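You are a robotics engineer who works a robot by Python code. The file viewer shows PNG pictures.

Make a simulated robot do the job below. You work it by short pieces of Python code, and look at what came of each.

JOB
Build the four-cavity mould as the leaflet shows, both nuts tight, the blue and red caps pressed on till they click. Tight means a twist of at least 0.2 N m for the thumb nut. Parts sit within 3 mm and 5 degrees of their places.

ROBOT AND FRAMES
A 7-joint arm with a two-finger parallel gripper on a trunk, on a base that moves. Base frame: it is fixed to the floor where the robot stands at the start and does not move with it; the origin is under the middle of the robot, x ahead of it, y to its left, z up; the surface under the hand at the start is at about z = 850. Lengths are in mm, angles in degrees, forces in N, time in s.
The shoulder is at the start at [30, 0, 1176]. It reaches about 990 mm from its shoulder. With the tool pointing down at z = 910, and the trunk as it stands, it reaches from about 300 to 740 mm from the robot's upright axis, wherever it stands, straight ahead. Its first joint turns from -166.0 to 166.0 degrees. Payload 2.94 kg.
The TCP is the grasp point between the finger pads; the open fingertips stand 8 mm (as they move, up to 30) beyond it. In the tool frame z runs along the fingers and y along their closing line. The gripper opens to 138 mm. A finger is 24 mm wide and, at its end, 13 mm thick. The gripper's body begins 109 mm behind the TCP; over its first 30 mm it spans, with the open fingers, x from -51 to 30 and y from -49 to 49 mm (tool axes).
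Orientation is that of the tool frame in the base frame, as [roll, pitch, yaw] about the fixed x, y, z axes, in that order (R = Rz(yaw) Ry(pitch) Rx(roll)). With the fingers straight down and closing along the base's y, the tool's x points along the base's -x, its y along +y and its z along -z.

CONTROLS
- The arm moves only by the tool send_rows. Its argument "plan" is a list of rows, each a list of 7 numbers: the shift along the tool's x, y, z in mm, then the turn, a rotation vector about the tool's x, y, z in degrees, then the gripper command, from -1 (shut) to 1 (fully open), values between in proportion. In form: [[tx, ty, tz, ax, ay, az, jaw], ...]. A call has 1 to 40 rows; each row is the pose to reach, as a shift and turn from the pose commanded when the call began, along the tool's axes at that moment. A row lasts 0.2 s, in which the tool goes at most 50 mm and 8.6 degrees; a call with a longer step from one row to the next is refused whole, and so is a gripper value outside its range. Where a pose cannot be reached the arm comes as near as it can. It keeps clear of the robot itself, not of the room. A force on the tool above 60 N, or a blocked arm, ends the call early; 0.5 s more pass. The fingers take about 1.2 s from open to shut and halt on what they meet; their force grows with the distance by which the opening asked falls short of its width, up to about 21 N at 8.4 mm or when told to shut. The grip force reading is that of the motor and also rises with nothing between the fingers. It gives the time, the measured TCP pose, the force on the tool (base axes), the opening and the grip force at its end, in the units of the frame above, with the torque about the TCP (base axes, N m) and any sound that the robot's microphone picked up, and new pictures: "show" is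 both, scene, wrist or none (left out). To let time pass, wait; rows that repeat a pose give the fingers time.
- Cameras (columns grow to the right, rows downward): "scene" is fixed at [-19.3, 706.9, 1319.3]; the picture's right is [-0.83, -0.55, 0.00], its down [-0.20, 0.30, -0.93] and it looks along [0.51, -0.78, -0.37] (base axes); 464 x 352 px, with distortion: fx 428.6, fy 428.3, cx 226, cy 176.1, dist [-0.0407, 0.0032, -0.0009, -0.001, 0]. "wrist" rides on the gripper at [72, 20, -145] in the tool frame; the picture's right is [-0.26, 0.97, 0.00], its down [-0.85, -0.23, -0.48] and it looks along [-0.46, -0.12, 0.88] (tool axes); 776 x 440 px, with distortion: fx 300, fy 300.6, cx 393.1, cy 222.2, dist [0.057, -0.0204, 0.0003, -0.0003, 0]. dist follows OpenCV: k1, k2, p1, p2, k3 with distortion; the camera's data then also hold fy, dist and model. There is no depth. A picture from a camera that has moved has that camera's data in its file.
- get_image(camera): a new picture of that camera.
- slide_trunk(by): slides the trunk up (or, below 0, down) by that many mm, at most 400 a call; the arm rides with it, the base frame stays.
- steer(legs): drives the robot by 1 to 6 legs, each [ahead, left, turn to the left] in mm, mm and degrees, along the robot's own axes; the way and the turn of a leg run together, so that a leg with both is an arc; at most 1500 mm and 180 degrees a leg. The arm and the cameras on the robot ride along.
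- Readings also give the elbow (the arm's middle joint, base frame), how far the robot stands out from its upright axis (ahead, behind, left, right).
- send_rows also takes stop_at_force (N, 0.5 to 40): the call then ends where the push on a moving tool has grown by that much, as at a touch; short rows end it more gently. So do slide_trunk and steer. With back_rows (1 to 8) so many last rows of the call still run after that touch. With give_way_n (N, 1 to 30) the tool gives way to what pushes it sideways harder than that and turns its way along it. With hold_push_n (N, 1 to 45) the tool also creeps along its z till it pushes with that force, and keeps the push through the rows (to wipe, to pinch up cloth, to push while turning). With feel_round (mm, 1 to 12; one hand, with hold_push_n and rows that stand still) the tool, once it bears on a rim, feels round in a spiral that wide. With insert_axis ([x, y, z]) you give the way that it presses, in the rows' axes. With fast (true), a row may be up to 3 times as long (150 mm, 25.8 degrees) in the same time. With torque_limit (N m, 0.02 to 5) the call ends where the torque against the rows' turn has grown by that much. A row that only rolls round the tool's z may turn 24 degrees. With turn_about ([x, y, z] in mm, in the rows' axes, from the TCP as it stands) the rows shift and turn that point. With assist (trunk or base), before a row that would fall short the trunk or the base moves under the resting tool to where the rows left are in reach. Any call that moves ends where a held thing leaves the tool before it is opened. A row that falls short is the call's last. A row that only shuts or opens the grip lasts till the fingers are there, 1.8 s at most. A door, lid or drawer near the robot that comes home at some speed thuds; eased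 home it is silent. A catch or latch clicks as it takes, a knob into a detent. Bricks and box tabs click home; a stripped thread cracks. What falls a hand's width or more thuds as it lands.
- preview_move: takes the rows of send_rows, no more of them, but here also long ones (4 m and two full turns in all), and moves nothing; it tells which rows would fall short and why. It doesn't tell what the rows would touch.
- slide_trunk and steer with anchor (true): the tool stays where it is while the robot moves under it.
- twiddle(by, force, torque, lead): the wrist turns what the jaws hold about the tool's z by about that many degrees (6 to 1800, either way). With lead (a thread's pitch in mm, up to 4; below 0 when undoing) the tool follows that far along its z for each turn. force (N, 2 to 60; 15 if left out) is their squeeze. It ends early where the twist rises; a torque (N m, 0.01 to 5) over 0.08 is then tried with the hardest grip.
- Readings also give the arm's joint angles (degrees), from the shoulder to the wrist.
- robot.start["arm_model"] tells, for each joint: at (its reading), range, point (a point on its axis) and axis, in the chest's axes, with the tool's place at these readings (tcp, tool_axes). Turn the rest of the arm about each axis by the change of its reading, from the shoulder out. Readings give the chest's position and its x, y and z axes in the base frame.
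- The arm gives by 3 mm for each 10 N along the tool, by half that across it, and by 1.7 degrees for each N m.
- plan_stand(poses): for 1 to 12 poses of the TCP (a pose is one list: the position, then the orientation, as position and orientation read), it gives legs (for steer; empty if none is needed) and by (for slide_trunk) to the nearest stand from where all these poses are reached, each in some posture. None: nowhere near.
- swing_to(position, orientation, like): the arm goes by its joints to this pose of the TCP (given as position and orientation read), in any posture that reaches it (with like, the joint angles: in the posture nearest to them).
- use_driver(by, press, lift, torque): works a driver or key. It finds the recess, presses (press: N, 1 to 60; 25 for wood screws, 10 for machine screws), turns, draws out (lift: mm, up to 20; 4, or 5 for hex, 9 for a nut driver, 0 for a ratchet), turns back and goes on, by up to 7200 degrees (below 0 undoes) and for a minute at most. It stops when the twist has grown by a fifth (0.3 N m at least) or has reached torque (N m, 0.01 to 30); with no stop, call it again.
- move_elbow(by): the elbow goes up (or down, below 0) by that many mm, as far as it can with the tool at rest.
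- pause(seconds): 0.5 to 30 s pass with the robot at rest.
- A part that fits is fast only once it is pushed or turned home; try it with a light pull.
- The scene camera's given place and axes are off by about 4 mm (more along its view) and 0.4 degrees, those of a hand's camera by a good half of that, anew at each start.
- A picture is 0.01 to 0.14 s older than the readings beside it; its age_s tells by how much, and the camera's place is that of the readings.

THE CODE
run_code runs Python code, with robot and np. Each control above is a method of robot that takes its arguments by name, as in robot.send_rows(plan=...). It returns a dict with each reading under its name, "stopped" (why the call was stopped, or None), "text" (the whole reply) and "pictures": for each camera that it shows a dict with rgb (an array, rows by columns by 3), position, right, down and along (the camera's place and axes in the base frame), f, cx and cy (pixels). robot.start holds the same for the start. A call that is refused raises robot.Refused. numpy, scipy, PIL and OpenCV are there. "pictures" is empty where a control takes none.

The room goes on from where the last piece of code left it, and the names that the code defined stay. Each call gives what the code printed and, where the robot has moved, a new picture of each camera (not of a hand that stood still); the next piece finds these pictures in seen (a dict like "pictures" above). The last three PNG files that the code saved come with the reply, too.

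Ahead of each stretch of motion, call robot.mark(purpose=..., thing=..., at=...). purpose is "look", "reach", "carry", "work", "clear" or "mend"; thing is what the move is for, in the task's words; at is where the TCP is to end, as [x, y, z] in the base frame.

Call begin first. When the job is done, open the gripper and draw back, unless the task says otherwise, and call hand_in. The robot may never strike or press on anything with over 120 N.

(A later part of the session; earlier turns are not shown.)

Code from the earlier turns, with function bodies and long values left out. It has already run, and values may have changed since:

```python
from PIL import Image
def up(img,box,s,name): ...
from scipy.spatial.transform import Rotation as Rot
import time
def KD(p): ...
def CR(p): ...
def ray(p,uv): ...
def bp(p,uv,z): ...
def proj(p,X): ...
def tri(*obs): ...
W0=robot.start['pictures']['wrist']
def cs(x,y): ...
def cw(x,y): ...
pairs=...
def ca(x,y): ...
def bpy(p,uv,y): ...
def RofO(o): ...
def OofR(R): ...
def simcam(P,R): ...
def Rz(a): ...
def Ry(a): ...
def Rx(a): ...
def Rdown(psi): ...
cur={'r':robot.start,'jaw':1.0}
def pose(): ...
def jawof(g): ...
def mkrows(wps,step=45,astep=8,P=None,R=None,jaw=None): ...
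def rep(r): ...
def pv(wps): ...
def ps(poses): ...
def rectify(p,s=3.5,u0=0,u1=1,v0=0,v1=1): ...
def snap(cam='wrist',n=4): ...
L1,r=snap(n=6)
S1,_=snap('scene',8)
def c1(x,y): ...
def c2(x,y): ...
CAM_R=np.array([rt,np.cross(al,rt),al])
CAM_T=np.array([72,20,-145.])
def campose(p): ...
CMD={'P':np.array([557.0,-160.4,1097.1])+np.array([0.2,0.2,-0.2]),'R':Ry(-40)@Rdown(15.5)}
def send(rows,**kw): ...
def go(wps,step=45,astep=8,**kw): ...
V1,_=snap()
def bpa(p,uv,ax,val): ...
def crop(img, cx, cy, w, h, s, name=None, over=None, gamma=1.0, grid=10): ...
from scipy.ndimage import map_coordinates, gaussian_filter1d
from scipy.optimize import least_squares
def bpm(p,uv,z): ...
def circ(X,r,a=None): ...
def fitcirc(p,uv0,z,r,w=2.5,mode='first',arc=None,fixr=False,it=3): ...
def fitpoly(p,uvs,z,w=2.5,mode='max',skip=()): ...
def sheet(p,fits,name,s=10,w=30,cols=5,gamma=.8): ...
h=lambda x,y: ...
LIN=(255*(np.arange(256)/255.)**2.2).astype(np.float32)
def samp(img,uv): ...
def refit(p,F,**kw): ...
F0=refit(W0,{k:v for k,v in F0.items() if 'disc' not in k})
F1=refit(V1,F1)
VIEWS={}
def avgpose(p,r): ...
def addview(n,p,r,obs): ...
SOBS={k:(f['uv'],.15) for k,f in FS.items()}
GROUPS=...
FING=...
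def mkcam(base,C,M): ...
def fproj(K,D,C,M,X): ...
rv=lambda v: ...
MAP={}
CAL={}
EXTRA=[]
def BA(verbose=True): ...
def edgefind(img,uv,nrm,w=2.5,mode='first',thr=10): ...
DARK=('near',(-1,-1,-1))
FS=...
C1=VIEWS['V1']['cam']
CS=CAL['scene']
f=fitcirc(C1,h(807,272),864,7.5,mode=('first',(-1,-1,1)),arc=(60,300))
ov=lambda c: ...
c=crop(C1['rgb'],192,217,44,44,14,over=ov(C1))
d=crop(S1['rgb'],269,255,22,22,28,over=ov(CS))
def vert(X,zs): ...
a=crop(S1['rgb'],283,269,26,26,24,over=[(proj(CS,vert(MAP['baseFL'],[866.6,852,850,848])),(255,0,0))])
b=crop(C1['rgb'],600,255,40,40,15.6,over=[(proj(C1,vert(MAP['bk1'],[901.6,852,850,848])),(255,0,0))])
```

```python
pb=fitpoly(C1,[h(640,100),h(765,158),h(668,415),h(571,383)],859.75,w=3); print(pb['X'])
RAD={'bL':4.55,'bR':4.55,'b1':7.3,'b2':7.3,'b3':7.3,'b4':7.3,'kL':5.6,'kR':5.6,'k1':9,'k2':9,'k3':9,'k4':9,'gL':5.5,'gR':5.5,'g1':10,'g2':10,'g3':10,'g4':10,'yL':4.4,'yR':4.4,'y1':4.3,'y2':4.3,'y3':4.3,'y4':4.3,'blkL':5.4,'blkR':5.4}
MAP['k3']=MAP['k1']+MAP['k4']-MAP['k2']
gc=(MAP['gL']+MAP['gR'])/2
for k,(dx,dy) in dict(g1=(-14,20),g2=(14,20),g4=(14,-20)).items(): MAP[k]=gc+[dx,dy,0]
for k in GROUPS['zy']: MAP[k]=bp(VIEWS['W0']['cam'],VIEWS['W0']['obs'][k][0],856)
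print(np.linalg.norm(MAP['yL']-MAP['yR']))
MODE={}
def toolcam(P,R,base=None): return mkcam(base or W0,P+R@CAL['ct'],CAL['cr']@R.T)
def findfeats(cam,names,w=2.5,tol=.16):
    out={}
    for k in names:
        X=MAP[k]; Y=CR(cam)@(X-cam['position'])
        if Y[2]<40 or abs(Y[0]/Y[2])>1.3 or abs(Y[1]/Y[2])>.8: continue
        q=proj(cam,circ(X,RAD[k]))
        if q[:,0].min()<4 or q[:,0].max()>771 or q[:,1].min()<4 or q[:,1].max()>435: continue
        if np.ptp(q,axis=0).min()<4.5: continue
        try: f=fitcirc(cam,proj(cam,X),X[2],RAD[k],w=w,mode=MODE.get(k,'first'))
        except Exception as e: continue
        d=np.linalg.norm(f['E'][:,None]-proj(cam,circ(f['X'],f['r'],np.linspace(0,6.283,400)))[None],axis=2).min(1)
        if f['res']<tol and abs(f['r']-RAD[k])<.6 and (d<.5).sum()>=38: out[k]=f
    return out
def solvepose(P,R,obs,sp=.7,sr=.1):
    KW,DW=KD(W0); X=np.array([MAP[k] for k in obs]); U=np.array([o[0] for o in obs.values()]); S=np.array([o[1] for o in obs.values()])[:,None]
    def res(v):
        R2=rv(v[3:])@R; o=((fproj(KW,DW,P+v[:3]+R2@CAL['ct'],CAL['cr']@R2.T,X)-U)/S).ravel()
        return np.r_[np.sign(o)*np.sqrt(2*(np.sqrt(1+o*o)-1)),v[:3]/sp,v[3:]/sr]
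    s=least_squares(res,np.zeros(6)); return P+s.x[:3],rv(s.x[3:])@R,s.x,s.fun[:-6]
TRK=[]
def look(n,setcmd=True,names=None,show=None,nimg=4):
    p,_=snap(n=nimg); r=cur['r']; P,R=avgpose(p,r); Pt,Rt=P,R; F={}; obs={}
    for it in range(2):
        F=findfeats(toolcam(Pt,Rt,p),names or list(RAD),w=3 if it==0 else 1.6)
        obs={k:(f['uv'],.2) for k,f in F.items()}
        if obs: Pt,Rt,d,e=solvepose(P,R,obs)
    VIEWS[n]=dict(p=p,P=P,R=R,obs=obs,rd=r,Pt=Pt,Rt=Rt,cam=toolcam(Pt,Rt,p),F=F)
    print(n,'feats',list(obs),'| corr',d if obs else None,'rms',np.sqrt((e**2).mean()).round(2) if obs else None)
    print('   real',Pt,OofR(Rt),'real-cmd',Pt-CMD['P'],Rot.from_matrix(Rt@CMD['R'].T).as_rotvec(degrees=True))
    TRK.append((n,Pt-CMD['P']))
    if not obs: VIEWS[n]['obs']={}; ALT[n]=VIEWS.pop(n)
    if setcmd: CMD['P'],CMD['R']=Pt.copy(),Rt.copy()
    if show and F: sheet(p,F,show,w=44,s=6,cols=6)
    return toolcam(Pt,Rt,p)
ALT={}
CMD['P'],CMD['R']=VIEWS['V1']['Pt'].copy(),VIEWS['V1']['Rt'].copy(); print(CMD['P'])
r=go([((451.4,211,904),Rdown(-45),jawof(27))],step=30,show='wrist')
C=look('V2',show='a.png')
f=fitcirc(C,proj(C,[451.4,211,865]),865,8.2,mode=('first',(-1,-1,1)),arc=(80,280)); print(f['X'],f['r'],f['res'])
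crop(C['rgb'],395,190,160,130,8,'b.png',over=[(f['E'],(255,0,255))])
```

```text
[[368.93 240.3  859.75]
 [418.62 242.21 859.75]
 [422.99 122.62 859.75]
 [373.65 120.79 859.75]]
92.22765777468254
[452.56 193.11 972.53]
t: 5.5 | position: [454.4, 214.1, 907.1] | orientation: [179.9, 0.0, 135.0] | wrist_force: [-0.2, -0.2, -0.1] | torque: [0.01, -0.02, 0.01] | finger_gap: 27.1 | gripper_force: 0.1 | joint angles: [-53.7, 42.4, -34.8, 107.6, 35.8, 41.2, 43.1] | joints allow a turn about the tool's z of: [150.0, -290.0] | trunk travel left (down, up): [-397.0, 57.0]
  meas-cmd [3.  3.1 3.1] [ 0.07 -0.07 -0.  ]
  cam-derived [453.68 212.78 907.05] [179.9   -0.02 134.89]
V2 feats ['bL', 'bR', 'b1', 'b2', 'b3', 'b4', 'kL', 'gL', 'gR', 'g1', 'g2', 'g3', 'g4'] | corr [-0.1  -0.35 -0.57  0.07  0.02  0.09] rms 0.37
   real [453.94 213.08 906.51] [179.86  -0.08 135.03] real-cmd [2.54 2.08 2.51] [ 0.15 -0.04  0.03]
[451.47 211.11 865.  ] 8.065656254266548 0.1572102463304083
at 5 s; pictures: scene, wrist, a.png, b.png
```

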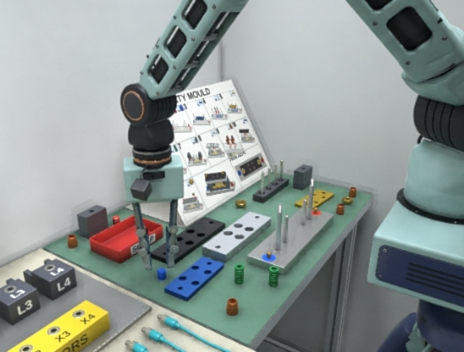

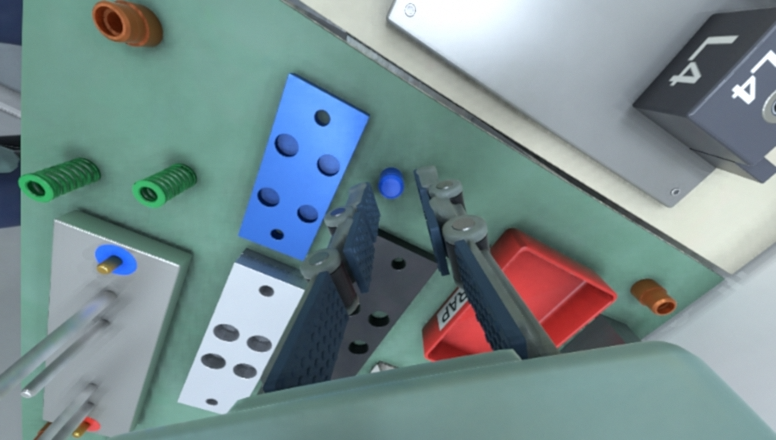

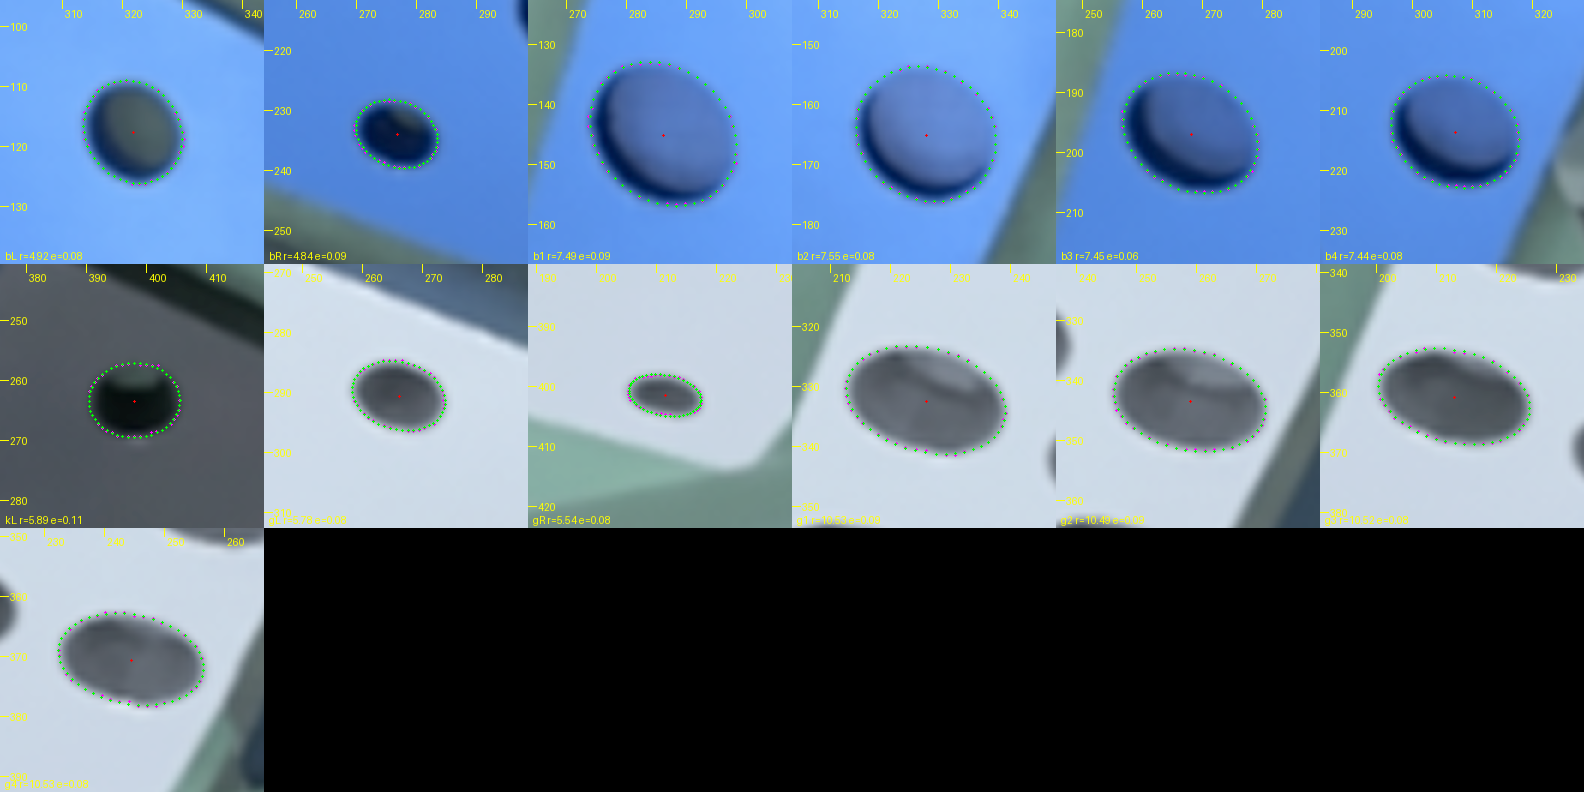

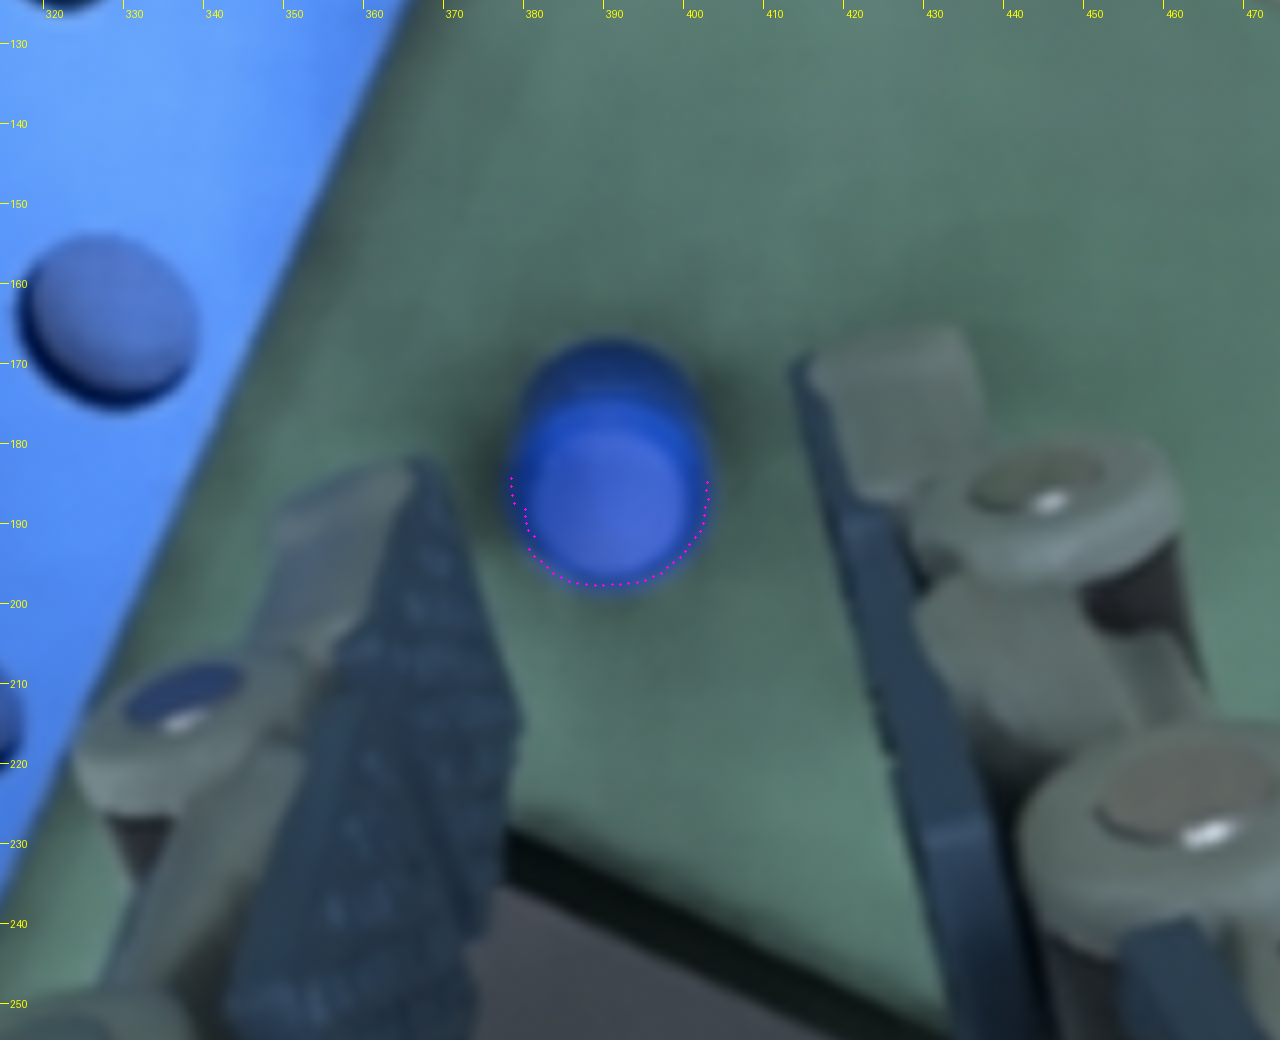

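```python
v=VIEWS['V1']; Rc=Rdown(-50)
CMD['P']=np.array([455,195,975.])+Rc@v['Rt'].T@(np.array([451.4,211,904])-v['Pt']); CMD['R']=Rc@v['Rt'].T@Rdown(-45); print(CMD['P'],OofR(CMD['R']))
for k,x in dict(bL=4.85,bR=4.85,b1=7.45,b2=7.45,b3=7.45,b4=7.45,kL=5.8,kR=5.7,gL=5.7,gR=5.7,g1=10.5,g2=10.5,g3=10.5,g4=10.5,k1=9.2,k2=9.2,k3=9.2,k4=9.2,yL=4.8,yR=4.8,y1=4.7,y2=4.7,y3=4.7,y4=4.7,blkL=5.7,blkR=5.7).items(): RAD[k]=x
def path(wps,vmax=45,v0=14,v1=4,acc=14,rnd=25,amax=8.2):
    """absolute poses (P,R,jaw) per row along rounded polyline with eased speed. wps: (P,R|None,jaw|None[,speed cap on the way to it])"""
    Ps=[CMD['P'].copy()]; Rs=[CMD['R'].copy()]; Js=[cur['jaw']]; Vs=[]
    for w in wps:
        Ps.append(np.array(w[0],float)); Rs.append(Rs[-1] if len(w)<2 or w[1] is None else w[1]); Js.append(Js[-1] if len(w)<3 or w[2] is None else w[2]); Vs.append(w[3] if len(w)>3 else vmax)
    D=[];
    for i in range(len(wps)):
        r_=Rot.from_matrix(Rs[i].T@Rs[i+1]).as_rotvec(); L=max(np.linalg.norm(Ps[i+1]-Ps[i]),np.degrees(np.linalg.norm(r_))*45/amax,1e-3)
        n=max(2,int(L*2)); t=np.arange(0 if i==0 else 1,n+1)/n
        q=(Rot.from_matrix(Rs[i])*Rot.from_rotvec(t[:,None]*r_)).as_quat()
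        D.append(np.c_[Ps[i]+t[:,None]*(Ps[i+1]-Ps[i]),q,Js[i]+t*(Js[i+1]-Js[i]),np.full(len(t),Vs[i]),np.full(len(t),L/n)])
    D=np.vstack(D); D[0,9]=0
    for i in range(1,len(D)):
        if D[i,3:7]@D[i-1,3:7]<0: D[i,3:7]*=-1
    if rnd and len(wps)>1:
        cs_=np.vstack([np.zeros(7),np.cumsum(D[:,:7],0)]); i=np.arange(len(D)); k=np.minimum(int(rnd*2),np.minimum(i,len(D)-1-i))
        D[:,:7]=(cs_[i+k+1]-cs_[i-k])/(2*k+1)[:,None]
    s=np.cumsum(D[:,9]); V=D[:,8].copy(); V[0]=min(V[0],v0); V[-1]=min(V[-1],v1)
    for i in range(1,len(V)): V[i]=min(V[i],np.sqrt(V[i-1]**2+2*acc*D[i,9]))
    for i in range(len(V)-2,-1,-1): V[i]=min(V[i],np.sqrt(V[i+1]**2+2*acc*.7*D[i+1,9]))
    T=np.cumsum(D[:,9]/V); n=max(1,int(np.ceil(T[-1]))); out=[]
    for t in np.arange(1,n+1)/n*T[-1]:
        x=np.array([np.interp(t,T,D[:,c]) for c in range(8)]); out.append((x[:3],Rot.from_quat(x[3:7]).as_matrix(),x[7]))
    return out
def torows(L):
    P,R=CMD['P'],CMD['R']
    return [[*map(float,R.T@(p-P)),*map(float,Rot.from_matrix(R.T@r_).as_rotvec(degrees=True)),float(np.clip(j,-1,1))] for p,r_,j in L]
def rep(r):
    cur['r']=r
    keep=[l for l in r['text'].split('\n') if not l.startswith(('elbow','stands out','chest axes','chest position','robot x','trunk travel'))]
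    print(' | '.join(keep)); return r
def send(rows,**kw):
    r=robot.send_rows(plan=rows,**kw); cur['jaw']=rows[-1][6]
    l=np.array(rows[-1]); CMD['P']=CMD['P']+CMD['R']@l[:3]; CMD['R']=CMD['R']@Rot.from_rotvec(l[3:6],degrees=True).as_matrix()
    rep(r); P,R=pose()
    print('  meas-cmd',P-CMD['P'],Rot.from_matrix(R@CMD['R'].T).as_rotvec(degrees=True),'STOPPED: '+str(r['stopped']) if r['stopped'] else '')
    return r
PK=('vmax','v0','v1','acc','rnd','amax')
def mv(wps,then=None,**kw):
    L=path(wps,**{k:kw.pop(k) for k in PK if k in kw})
    for j in (then or []): L.append((L[-1][0],L[-1][1],j))
    return send(torows(L),**kw)
_look=look
def look(n,setcmd=False,**kw): return _look(n,setcmd=setcmd,**kw)
robot.mark(purpose='reach',thing='blue cap',at=[451.4,211.1,883])
r=mv([((451.4,211.1,883),Rdown(-45))],vmax=12,then=[-1])
C=look('V3')
crop(C['rgb'],395,200,120,100,10,'b.png',gamma=.7)
```

```text
[453.71 213.22 906.56] [179.86  -0.25 135.1 ]
t: 7.0 | position: [451.3, 210.7, 883.0] | orientation: [179.9, -0.1, 135.0] | wrist_force: [-0.6, -0.4, 0.6] | torque: [0.0, 0.01, 0.0] | finger_gap: 17.0 | gripper_force: 20.3 | joint angles: [-51.9, 44.3, -32.5, 108.5, 37.7, 38.2, 41.3] | joints allow a turn about the tool's z of: [150.0, -290.0]
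  meas-cmd [-0.1 -0.4  0. ] [ 0.14 -0.   -0.  ] 
V3 feats ['bL', 'bR', 'b1', 'b2', 'b3', 'b4', 'kL', 'gL', 'g1', 'g2', 'g3'] | corr [ 0.3  -0.14 -0.25  0.09  0.01  0.05] rms 0.37
   real [450.87 209.51 883.34] [179.84  -0.15 135.  ] real-cmd [-0.53 -1.59  0.34] [ 0.22 -0.   -0.  ]
at 7 s; pictures: scene, wrist, b.png
```

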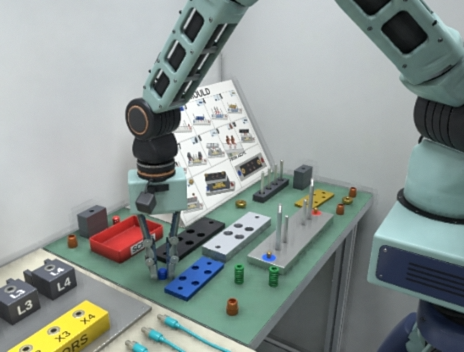

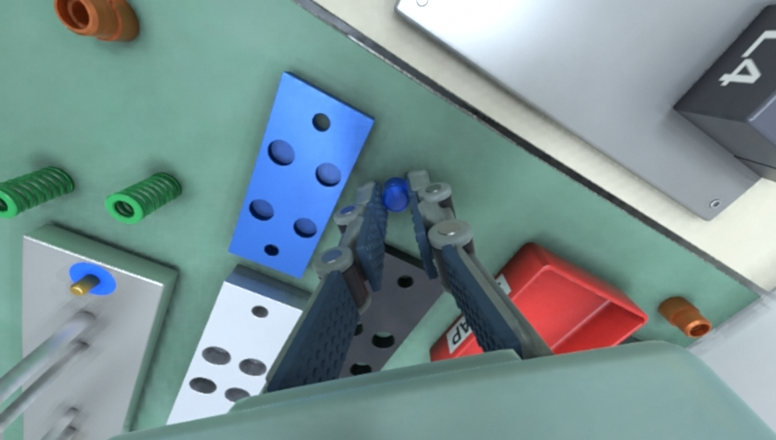

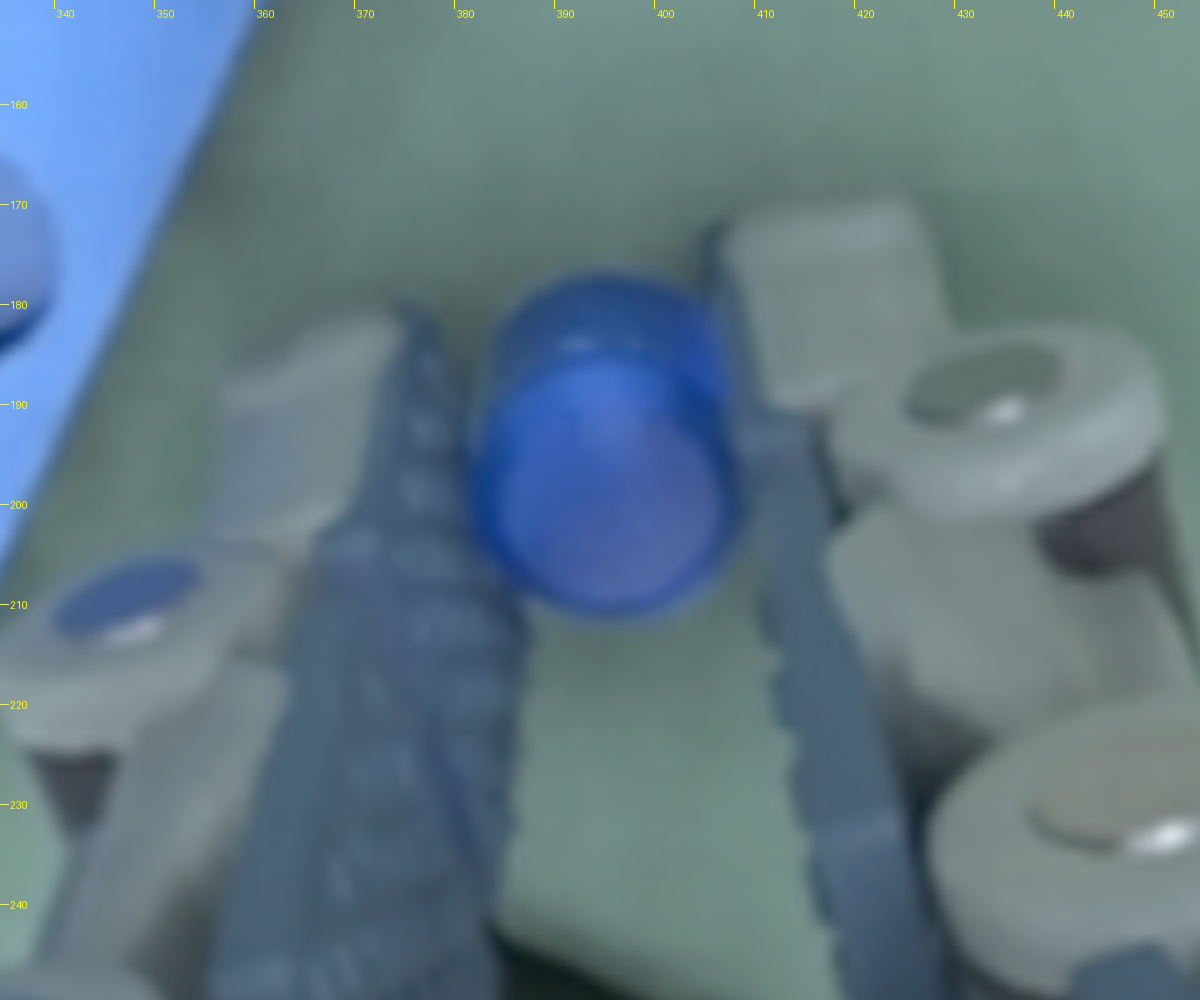

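```python
v=VIEWS['V3']
for z in (863,864.5):
    f=fitcirc(C,(395,198.5),z,8.3,mode=('first',(0,-1,.6)),arc=(110,250),w=1.5,fixr=True); print(f['X'],f['r'],f['res'],v['Rt'].T@(f['X']-v['Pt']))
g=fitcirc(C,proj(C,[451,210,850.3]),850.3,8.3,mode=('first',(-1,-1,0)),arc=(-70,70),w=2,fixr=True); print(g['X'],g['res'],v['Rt'].T@(g['X']-v['Pt']))
crop(C['rgb'],395,195,60,60,14,'b.png',gamma=.7,over=[(f['E'],(255,0,255)),(g['E'],(255,255,0))])
RAD['bdisc']=13.2; MAP['bdisc']=np.array([306.14,64.18,866.8]); MODE['bdisc']=('max',(-1,-.6,.4))
RAD['rdisc']=13.2; MAP['rdisc']=np.array([306.5,-166.6,866.8]); MODE['rdisc']=('max',(.3,-1,-1))
for n in ('V1','V2','V3'):
    c=VIEWS[n]['cam']; f=fitcirc(c,proj(c,MAP['bdisc']),866.8,13.2,mode=MODE['bdisc']); print(n,f['X'],f['r'],f['res']); VIEWS[n]['obs']['bdisc']=(f['uv'],.2)
GROUPS['zbase']+=['bdisc','rdisc']
robot.mark(purpose='carry',thing='blue cap',at=[306.2,64.2,920])
r=mv([((451.4,211.1,935),Rdown(-47)),((320,90,945),Rdown(-85)),((306.2,65.5,920),Rdown(-90))],rnd=20)
C=look('V4',show='a.png')
crop(C['rgb'],395,200,160,130,8,'c.png',gamma=.8)
```

```text
[451.06 209.53 863.  ] 8.3 0.18995317358515595 [-0.17  0.09 20.34]
[450.67 210.15 864.5 ] 8.3 0.1893414767896619 [ 0.55  0.26 18.84]
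[450.3  210.67 850.3 ] 0.1868316877146976 [ 1.14  0.33 33.04]
V1 [305.98  64.51 866.8 ] 13.675091257054007 0.12177028291124395
V2 [305.99  64.27 866.8 ] 13.592409697501374 0.1441467209725502
V3 [305.78  63.91 866.8 ] 13.64304838962575 0.11099765675582632
t: 9.5 | position: [304.6, 65.4, 919.0] | orientation: [-179.8, 0.0, 90.0] | wrist_force: [0.2, 1.1, 0.6] | torque: [-0.06, 0.0, 0.0] | finger_gap: 17.0 | gripper_force: 21.0 | joint angles: [-58.5, 24.5, -48.7, 144.1, 44.6, 26.4, 61.0] | joints allow a turn about the tool's z of: [140.0, -340.0]
  meas-cmd [-1.6 -0.1 -1. ] [-0.   0.2  0. ] 
V4 feats ['bR', 'kR', 'k1', 'k2', 'k3', 'k4', 'gL', 'gR', 'g1', 'g2', 'g3', 'g4'] | corr [-0.83  0.19 -0.28 -0.03  0.08 -0.04] rms 0.5
   real [304.04  65.69 918.99] [-179.72    0.01   89.94] real-cmd [-2.16  0.19 -1.01] [-0.01  0.28 -0.06]
at 9 s; pictures: scene, wrist, b.png, a.png, c.png
```

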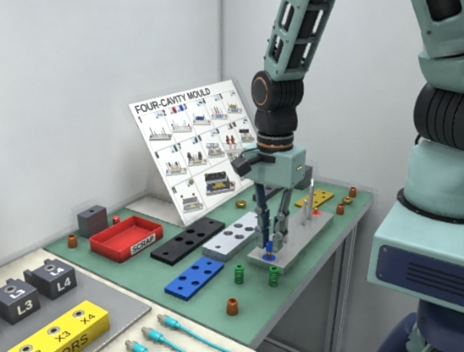

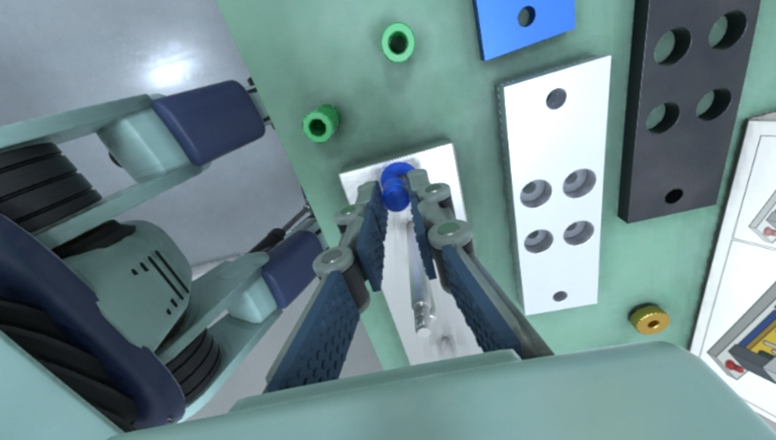

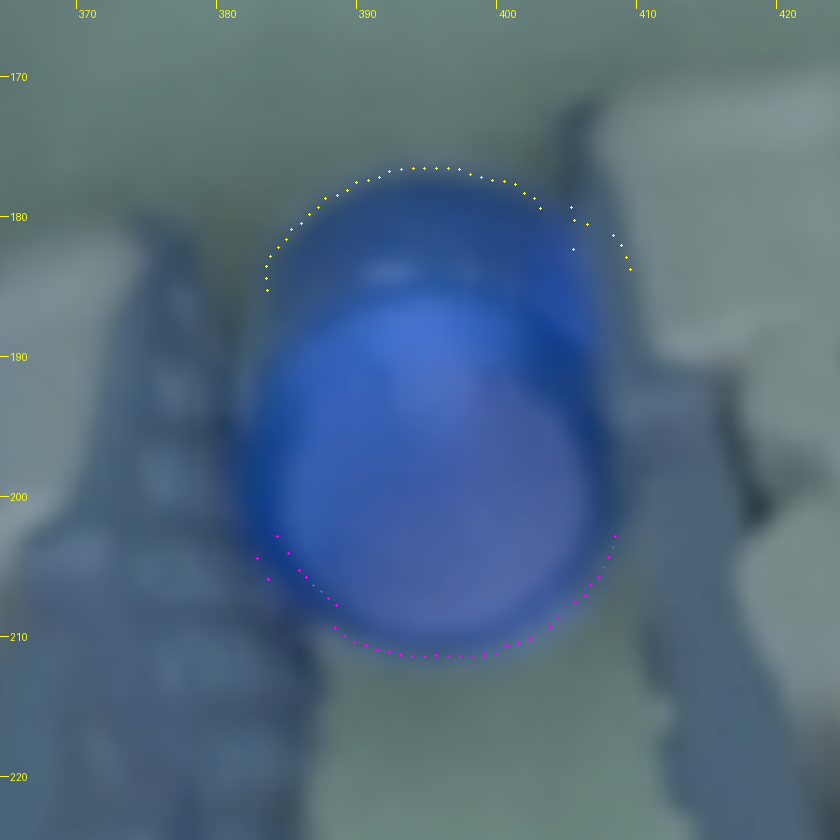

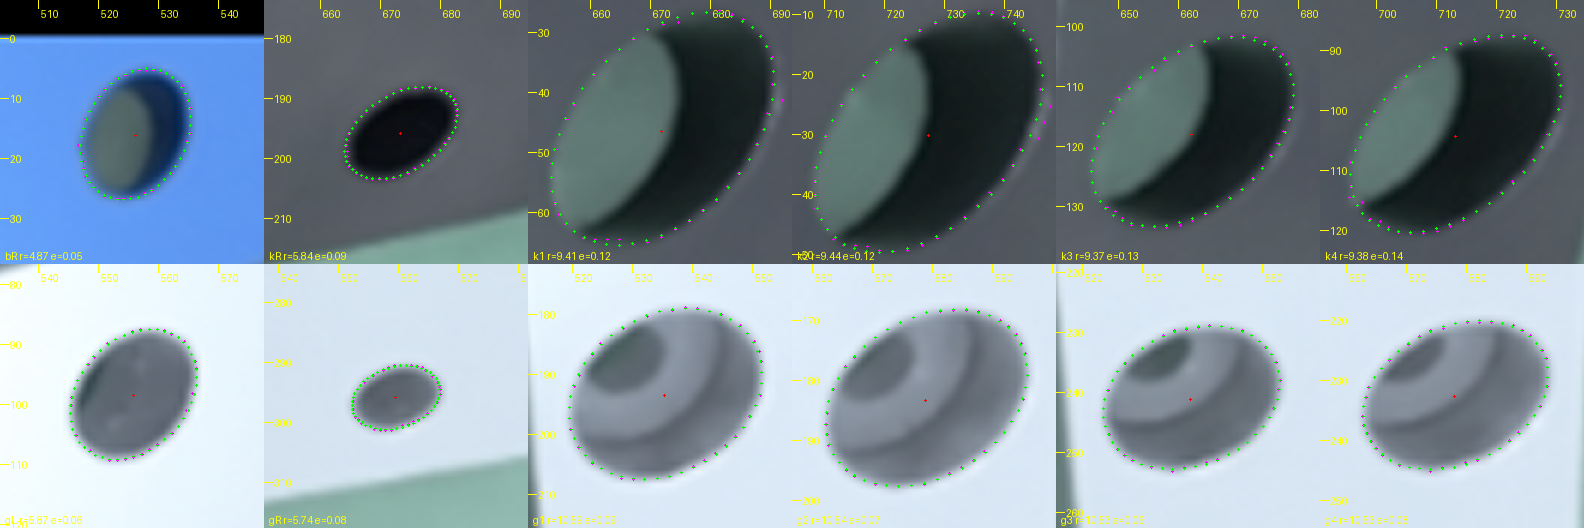

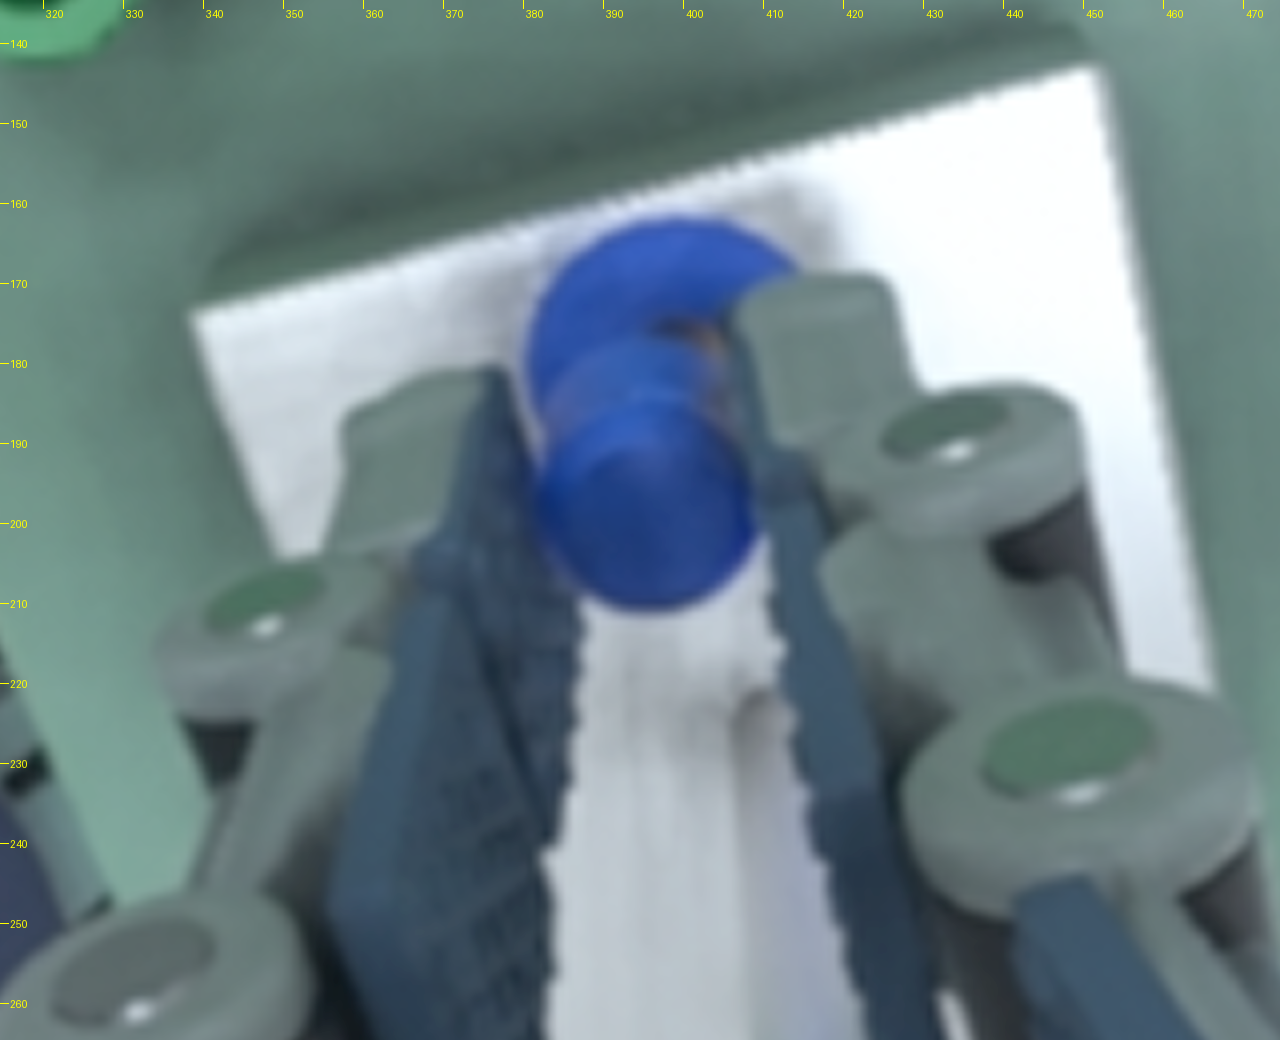

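```python
RAD['bdisc']=13.6; RAD['rdisc']=13.6
f=fitcirc(C,proj(C,MAP['bdisc']),866.8,13.6,mode=MODE['bdisc'],arc=(-95,20),fixr=True); print(f['X'],f['res'])
def fitline(p,A,B,inside,w=2.5,mode='max',n=30):
    A,B=np.array(A,float),np.array(B,float); X=A+(B-A)*np.linspace(0,1,n)[:,None]; q=proj(p,X); tq=proj(p,X+(B-A)*.01)-q
    nn=np.c_[tq[:,1],-tq[:,0]]; nn/=np.linalg.norm(nn,axis=1)[:,None]; nn*=np.sign(np.sum(nn*(q-proj(p,X+np.array(inside)*1.)),1))[:,None]
    off,st=edgefind(p['rgb'],q,nn,w,mode); ok=~np.isnan(off); E=q[ok]+off[ok,None]*nn[ok]; return bpm(p,E,A[2]),E
for nm,A,B,i in [('end',(272,80.3,866.7),(340,80.8,866.7),(0,-1,0)),('front',(267.4,76,866.7),(267.4,55,866.7),(1,0,0)),('back',(345.6,76,866.7),(345.6,35,866.7),(-1,0,0))]:
    Y,E=fitline(C,A,B,i,mode=('max',(1,1,1))); print(nm,np.median(Y,0),Y[[1,-2]].ravel())
for k,z,r_ in [('spring1',883,5),('spring2',883,5)]:
    f=fitcirc(C,proj(C,MAP[k]),z,r_,mode=('max',(-1,-1,-1)),w=3); print(k,f['X'],f['r'],f['res']); VIEWS['V4']['obs'][k]=(f['uv'],.3)
for k in GROUPS['zy']: MAP[k][2]=856
EXTRA.append(lambda X:(np.linalg.norm(X('yL')-X('yR'))-np.linalg.norm(X('bL')-X('bR')))/.1)
t=time.time(); BA(); print(time.time()-t)
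for k in ['bdisc','blue stud','red stud','longL top','longR top','shortL top','shortR top','baseFL','baseBL','baseFR','yL','bL','bR','gL','gR']: print(k,MAP[k],end='; ')
print(VIEWS['V4']['Pt'],VIEWS['V3']['Pt'])
```

```text
[306.4   64.87 866.8 ] 0.11750562125959248
end [306.    80.27 866.7 ] [274.33  80.19 866.7  337.68  80.41 866.7 ]
front [266.96  65.45 866.7 ] [267.27  75.26 866.7  268.41  55.85 866.7 ]
back [345.28  55.52 866.7 ] [345.28  74.62 866.7  345.58  36.42 866.7 ]
spring1 [326.03 142.46 883.  ] 5.20338641182853 0.0853325040704218
spring2 [269.85 114.82 883.  ] 5.154962288356811 0.11451495921915121
he [-1.29 -1.78  0.39  0.04  0.14  0.37] sd [0.4  0.26 0.84 0.06 0.09 0.07]
scene [ 5.26 -3.95  0.1   0.18  0.36 -0.19] q [ 11.69   0.77   8.2  -25.26  13.1   13.74  37.04  29.54]
W0 [ 0.15 -0.15 -0.01 -0.02 -0.01  0.  ] rms 0.36 []
V1 [ 0.04  0.51  0.5  -0.07  0.   -0.02] rms 0.58 []
L1 [-0.07 -0.05 -0.2  -0.02  0.02 -0.01] rms 0.68 []
V2 [ 0.02 -0.3  -0.26  0.06  0.03  0.05] rms 0.17 []
V3 [ 0.38 -0.11 -0.01  0.04 -0.06  0.03] rms 0.22 []
V4 [-0.65  0.2  -0.02 -0.    0.03 -0.02] rms 0.15 []
scene  rms 0.59 []
fing  rms 1.24 [(3, [-0.3, -3.1]), (10, [3.1, 0.7])]
4.326683759689331
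bdisc [306.29  64.3  866.81]; blue stud [306.41  64.02 877.9 ]; red stud [ 306.12 -167.2   876.01]; longL top [306.7   27.95 966.36]; longR top [ 306.46 -130.67  966.34]; shortL top [306.38  -5.3  927.56]; shortR top [307.04 -96.63 927.56]; baseFL [267.8   79.75 866.8 ]; baseBL [345.83  80.83 866.78]; baseFR [ 268.15 -181.35  866.79]; yL [ 352.86 -217.85  856.61]; bL [394.53 227.3  859.59]; bR [397.98 135.35 859.57]; gL [408.96  89.82 869.18]; gR [408.51 -68.15 869.14]; [304.22  65.7  919.24] [450.95 209.53 883.58]
at 9 s; pictures: none, as the robot has not moved
```

```python
r=mv([((306.2,63.5,914.3),Rdown(-90))],vmax=3)
C=look('V5')
f=fitcirc(C,proj(C,MAP['bdisc']),866.8,13.6,mode=MODE['bdisc'],arc=(-95,20),fixr=True); print(f['X'],f['res'])
```

```text
t: 10.4 | position: [307.2, 61.4, 914.6] | orientation: [-179.7, 0.0, 90.0] | wrist_force: [0.4, 0.2, 0.2] | torque: [0.02, 0.0, -0.02] | finger_gap: 17.0 | gripper_force: 20.9 | joint angles: [-56.3, 25.2, -47.0, 144.1, 46.2, 25.7, 58.9] | joints allow a turn about the tool's z of: [140.0, -340.0]
  meas-cmd [ 1.  -2.1  0.3] [ 0.   0.3 -0. ] 
V5 feats ['kR', 'k1', 'k3', 'k4', 'gL', 'gR', 'g1', 'g2', 'g3', 'g4'] | corr [-0.92  1.2  -0.33  0.02  0.03 -0.  ] rms 0.22
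   real [305.16  62.52 914.2 ] [-179.7    -0.03   90.02] real-cmd [-1.04 -0.98 -0.1 ] [0.03 0.3  0.02]
[306.62  64.61 866.8 ] 0.07465062532674092
at 10 s; pictures: scene, wrist
```

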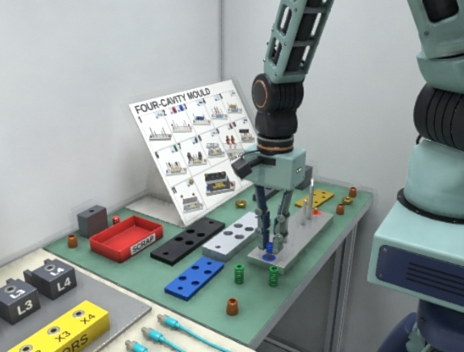

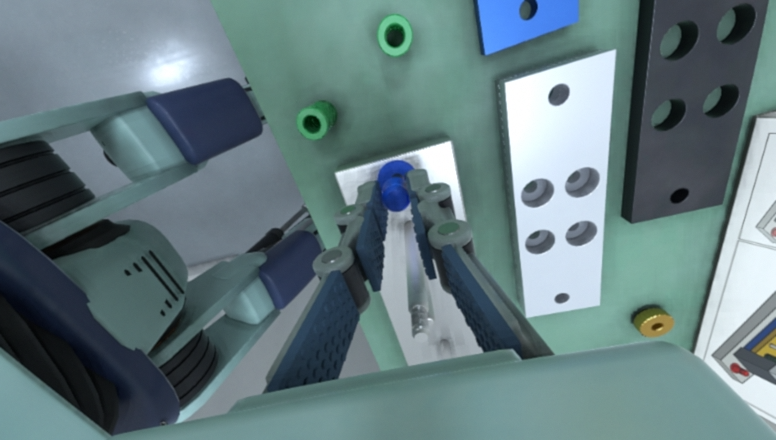

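```python
robot.mark(purpose='work',thing='blue cap',at=[306.3,63.5,900])
P=CMD['P']+[1.2,1.0,0]
r=mv([(P+[0,0,-1.5],None),(P+[0,0,-15],None)],vmax=2.5,rnd=0,stop_at_force=7)
C=look('V6')
```

```text
t: 12.5 | position: [306.8, 64.5, 901.8] | orientation: [-179.7, 0.0, 90.0] | wrist_force: [-0.1, 1.5, -2.8] | torque: [0.05, 0.02, 0.02] | finger_gap: 17.0 | gripper_force: 21.1 | joint angles: [-52.7, 27.1, -42.8, 143.8, 50.1, 24.0, 55.5] | joints allow a turn about the tool's z of: [140.0, -340.0] | heard: snap | stopped in row 7: the force on the tool changed by as much as was asked; the commanded pose now lies on the row's line, as far along as the tool got
  meas-cmd [-0.6  0.   2.5] [-0.   0.3 -0. ] STOPPED: stopped in row 7: the force on the tool changed by as much as was asked; the commanded pose now lies on the row's line, as far along as the tool got
V6 feats ['kR', 'k1', 'k3', 'k4', 'gL', 'gR', 'g1', 'g2', 'g3', 'g4'] | corr [-0.23  0.04  0.18 -0.02  0.03 -0.01] rms 0.23
   real [306.66  64.14 901.45] [-179.71   -0.04   89.99] real-cmd [-0.74 -0.36  2.15] [ 0.04  0.29 -0.01]
at 13 s; pictures: scene, wrist
```

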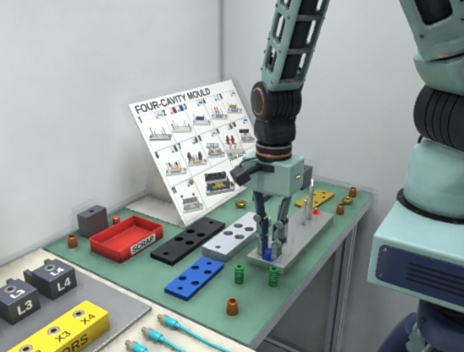

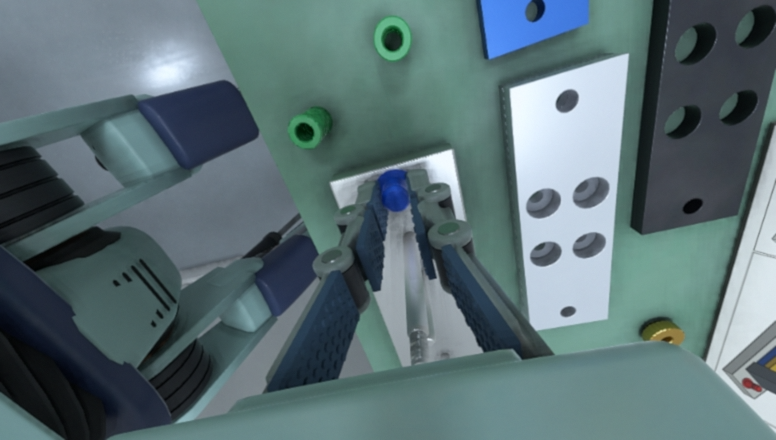

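```python
CMD['P'][2]=902.2
def send(rows,**kw):
    P0_,R0_=CMD['P'].copy(),CMD['R'].copy()
    r=robot.send_rows(plan=rows,**kw); cur['jaw']=rows[-1][6]
    l=np.array(rows[-1]); CMD['P']=P0_+R0_@l[:3]; CMD['R']=R0_@Rot.from_rotvec(l[3:6],degrees=True).as_matrix()
    rep(r); P,R=pose()
    if r['stopped']:
        A=np.vstack([np.zeros(7),np.array(rows)]); A[0,6]=A[1,6]; t=np.linspace(0,len(rows),2000); B=np.array([np.interp(t,np.arange(len(A)),A[:,c]) for c in range(7)]).T
        i=np.argmin(np.linalg.norm(P0_+B[:,:3]@R0_.T-P,axis=1)); CMD['P']=P0_+R0_@B[i,:3]; CMD['R']=R0_@Rot.from_rotvec(B[i,3:6],degrees=True).as_matrix(); cur['jaw']=B[i,6]
    print('  meas-cmd',P-CMD['P'],Rot.from_matrix(R@CMD['R'].T).as_rotvec(degrees=True))
    return r
r=mv([(CMD['P']+[0,0,-6],None)],vmax=2,v1=2,then=[-1,-1])
C=look('V7')
r=mv([(CMD['P']+[0,0,6.5],None)],vmax=2.5,v1=2,then=[-1,-1])
C=look('V8')
```

```text
t: 13.6 | position: [306.8, 64.5, 901.6] | orientation: [-179.8, -0.1, 90.0] | wrist_force: [-1.1, -0.1, 17.5] | mean force: [-1.46, 1.51, 17.66] | torque: [0.05, 0.03, 0.02] | finger_gap: 17.0 | gripper_force: 20.7 | joint angles: [-52.2, 27.2, -42.5, 143.7, 50.5, 23.8, 55.1] | joints allow a turn about the tool's z of: [140.0, -340.0]
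  meas-cmd [-0.6  0.   5.4] [0.1 0.2 0. ]
V7 feats ['kR', 'k1', 'k4', 'gL', 'gR', 'g1', 'g2', 'g3', 'g4'] | corr [-0.24  0.47 -0.01  0.01  0.01 -0.01] rms 0.22
   real [306.62  64.08 901.37] [-179.81   -0.14   89.96] real-cmd [-0.78 -0.42  5.17] [ 0.14  0.19 -0.04]
t: 14.7 | position: [306.8, 64.4, 901.7] | orientation: [-179.7, -0.1, 90.0] | wrist_force: [0.6, 4.0, -4.7] | mean force: [0.95, 3.34, -4.54] | torque: [0.07, 0.0, 0.0] | finger_gap: 17.0 | gripper_force: 21.2 | joint angles: [-52.3, 27.0, -42.6, 143.9, 50.2, 23.9, 55.2] | joints allow a turn about the tool's z of: [140.0, -340.0]
  meas-cmd [-0.6 -0.1 -1. ] [0.1 0.3 0. ]
V8 feats ['kR', 'k1', 'k3', 'k4', 'gL', 'gR', 'g1', 'g2', 'g3', 'g4'] | corr [-0.19  0.53 -0.07  0.02  0.02  0.01] rms 0.26
   real [306.66  64.06 901.36] [-179.7    -0.16   90.01] real-cmd [-0.74 -0.44 -1.34] [0.16 0.3  0.01]
at 15 s; pictures: scene, wrist
```

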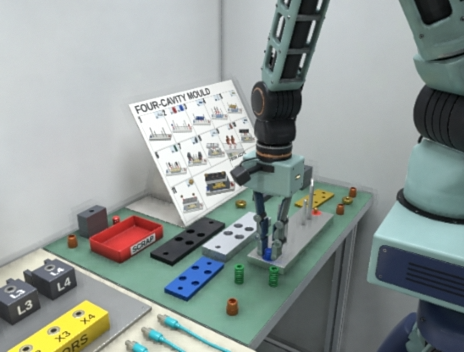

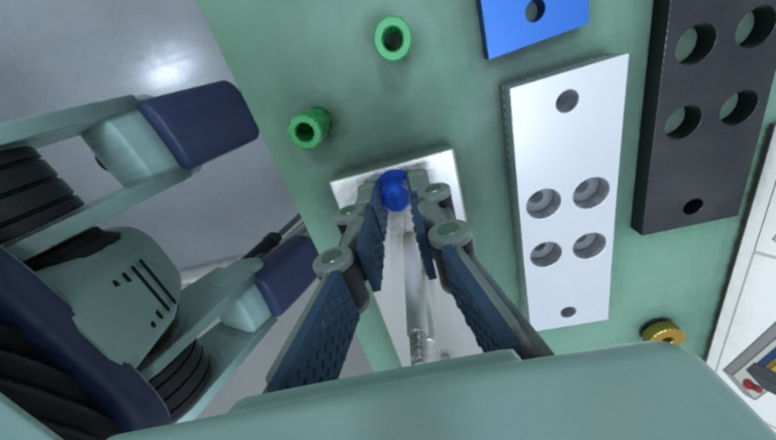

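```python
def plane(p,a,b):
    n=np.cross(ray(p,a),ray(p,b)); n/=np.linalg.norm(n); return n,n@p['position']
CL=VIEWS['L1']['cam']; C1=VIEWS['V1']['cam']; C2=VIEWS['V2']['cam']; CS=CAL['scene']
n1,d1=plane(CL,(162.5,299),(122,428)); n2,d2=plane(CS,(221.0,10),(222,75))
for z in (1120,1200): print('corner',np.linalg.solve([n1,n2,[0,0,1]],[d1,d2,z]))
print('table far edge',bp(C1,h(1404,390),850),bp(C1,h(1120,668),850),bp(C1,h(1310,478),850))
print('bin corners',tri((C1,h(1197,432)),(C2,(618,296)),(CS,c1(377,533))),tri((C1,h(885,572)),(C2,(427,359))))
print('leaflet BL',tri((C1,h(806,603)),(CS,ca(457,1100))),'TL',tri((CL,(626,290)),(CS,ca(62,238))))
crop(C1['rgb'],580,280,200,150,7,'a.png',gamma=.8)
```

```text
corner [ 724.71 -396.86 1120.  ]
corner [ 729.31 -401.5  1200.  ]
table far edge [730.35 272.4  850.  ] [733.16  69.28 850.  ] [729.45 219.13 850.  ]
bin corners (array([635.08, 222.1 , 879.07]), [array([ 1. , -0.5]), array([-1. ,  0.5]), array([0.1, 0.1])]) (array([548.63,  98.24, 882.94]), [array([ 0.8, -0.1]), array([-1.,  0.])])
leaflet BL (array([533.43,  38.15, 853.36]), [array([ 0.2, -0.1]), array([ 0.1, -0.1])]) TL (array([ 680.66,   38.93, 1113.39]), [array([0.2, 3.8]), array([0.3, 1.5])])
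at 15 s; pictures: a.png
```

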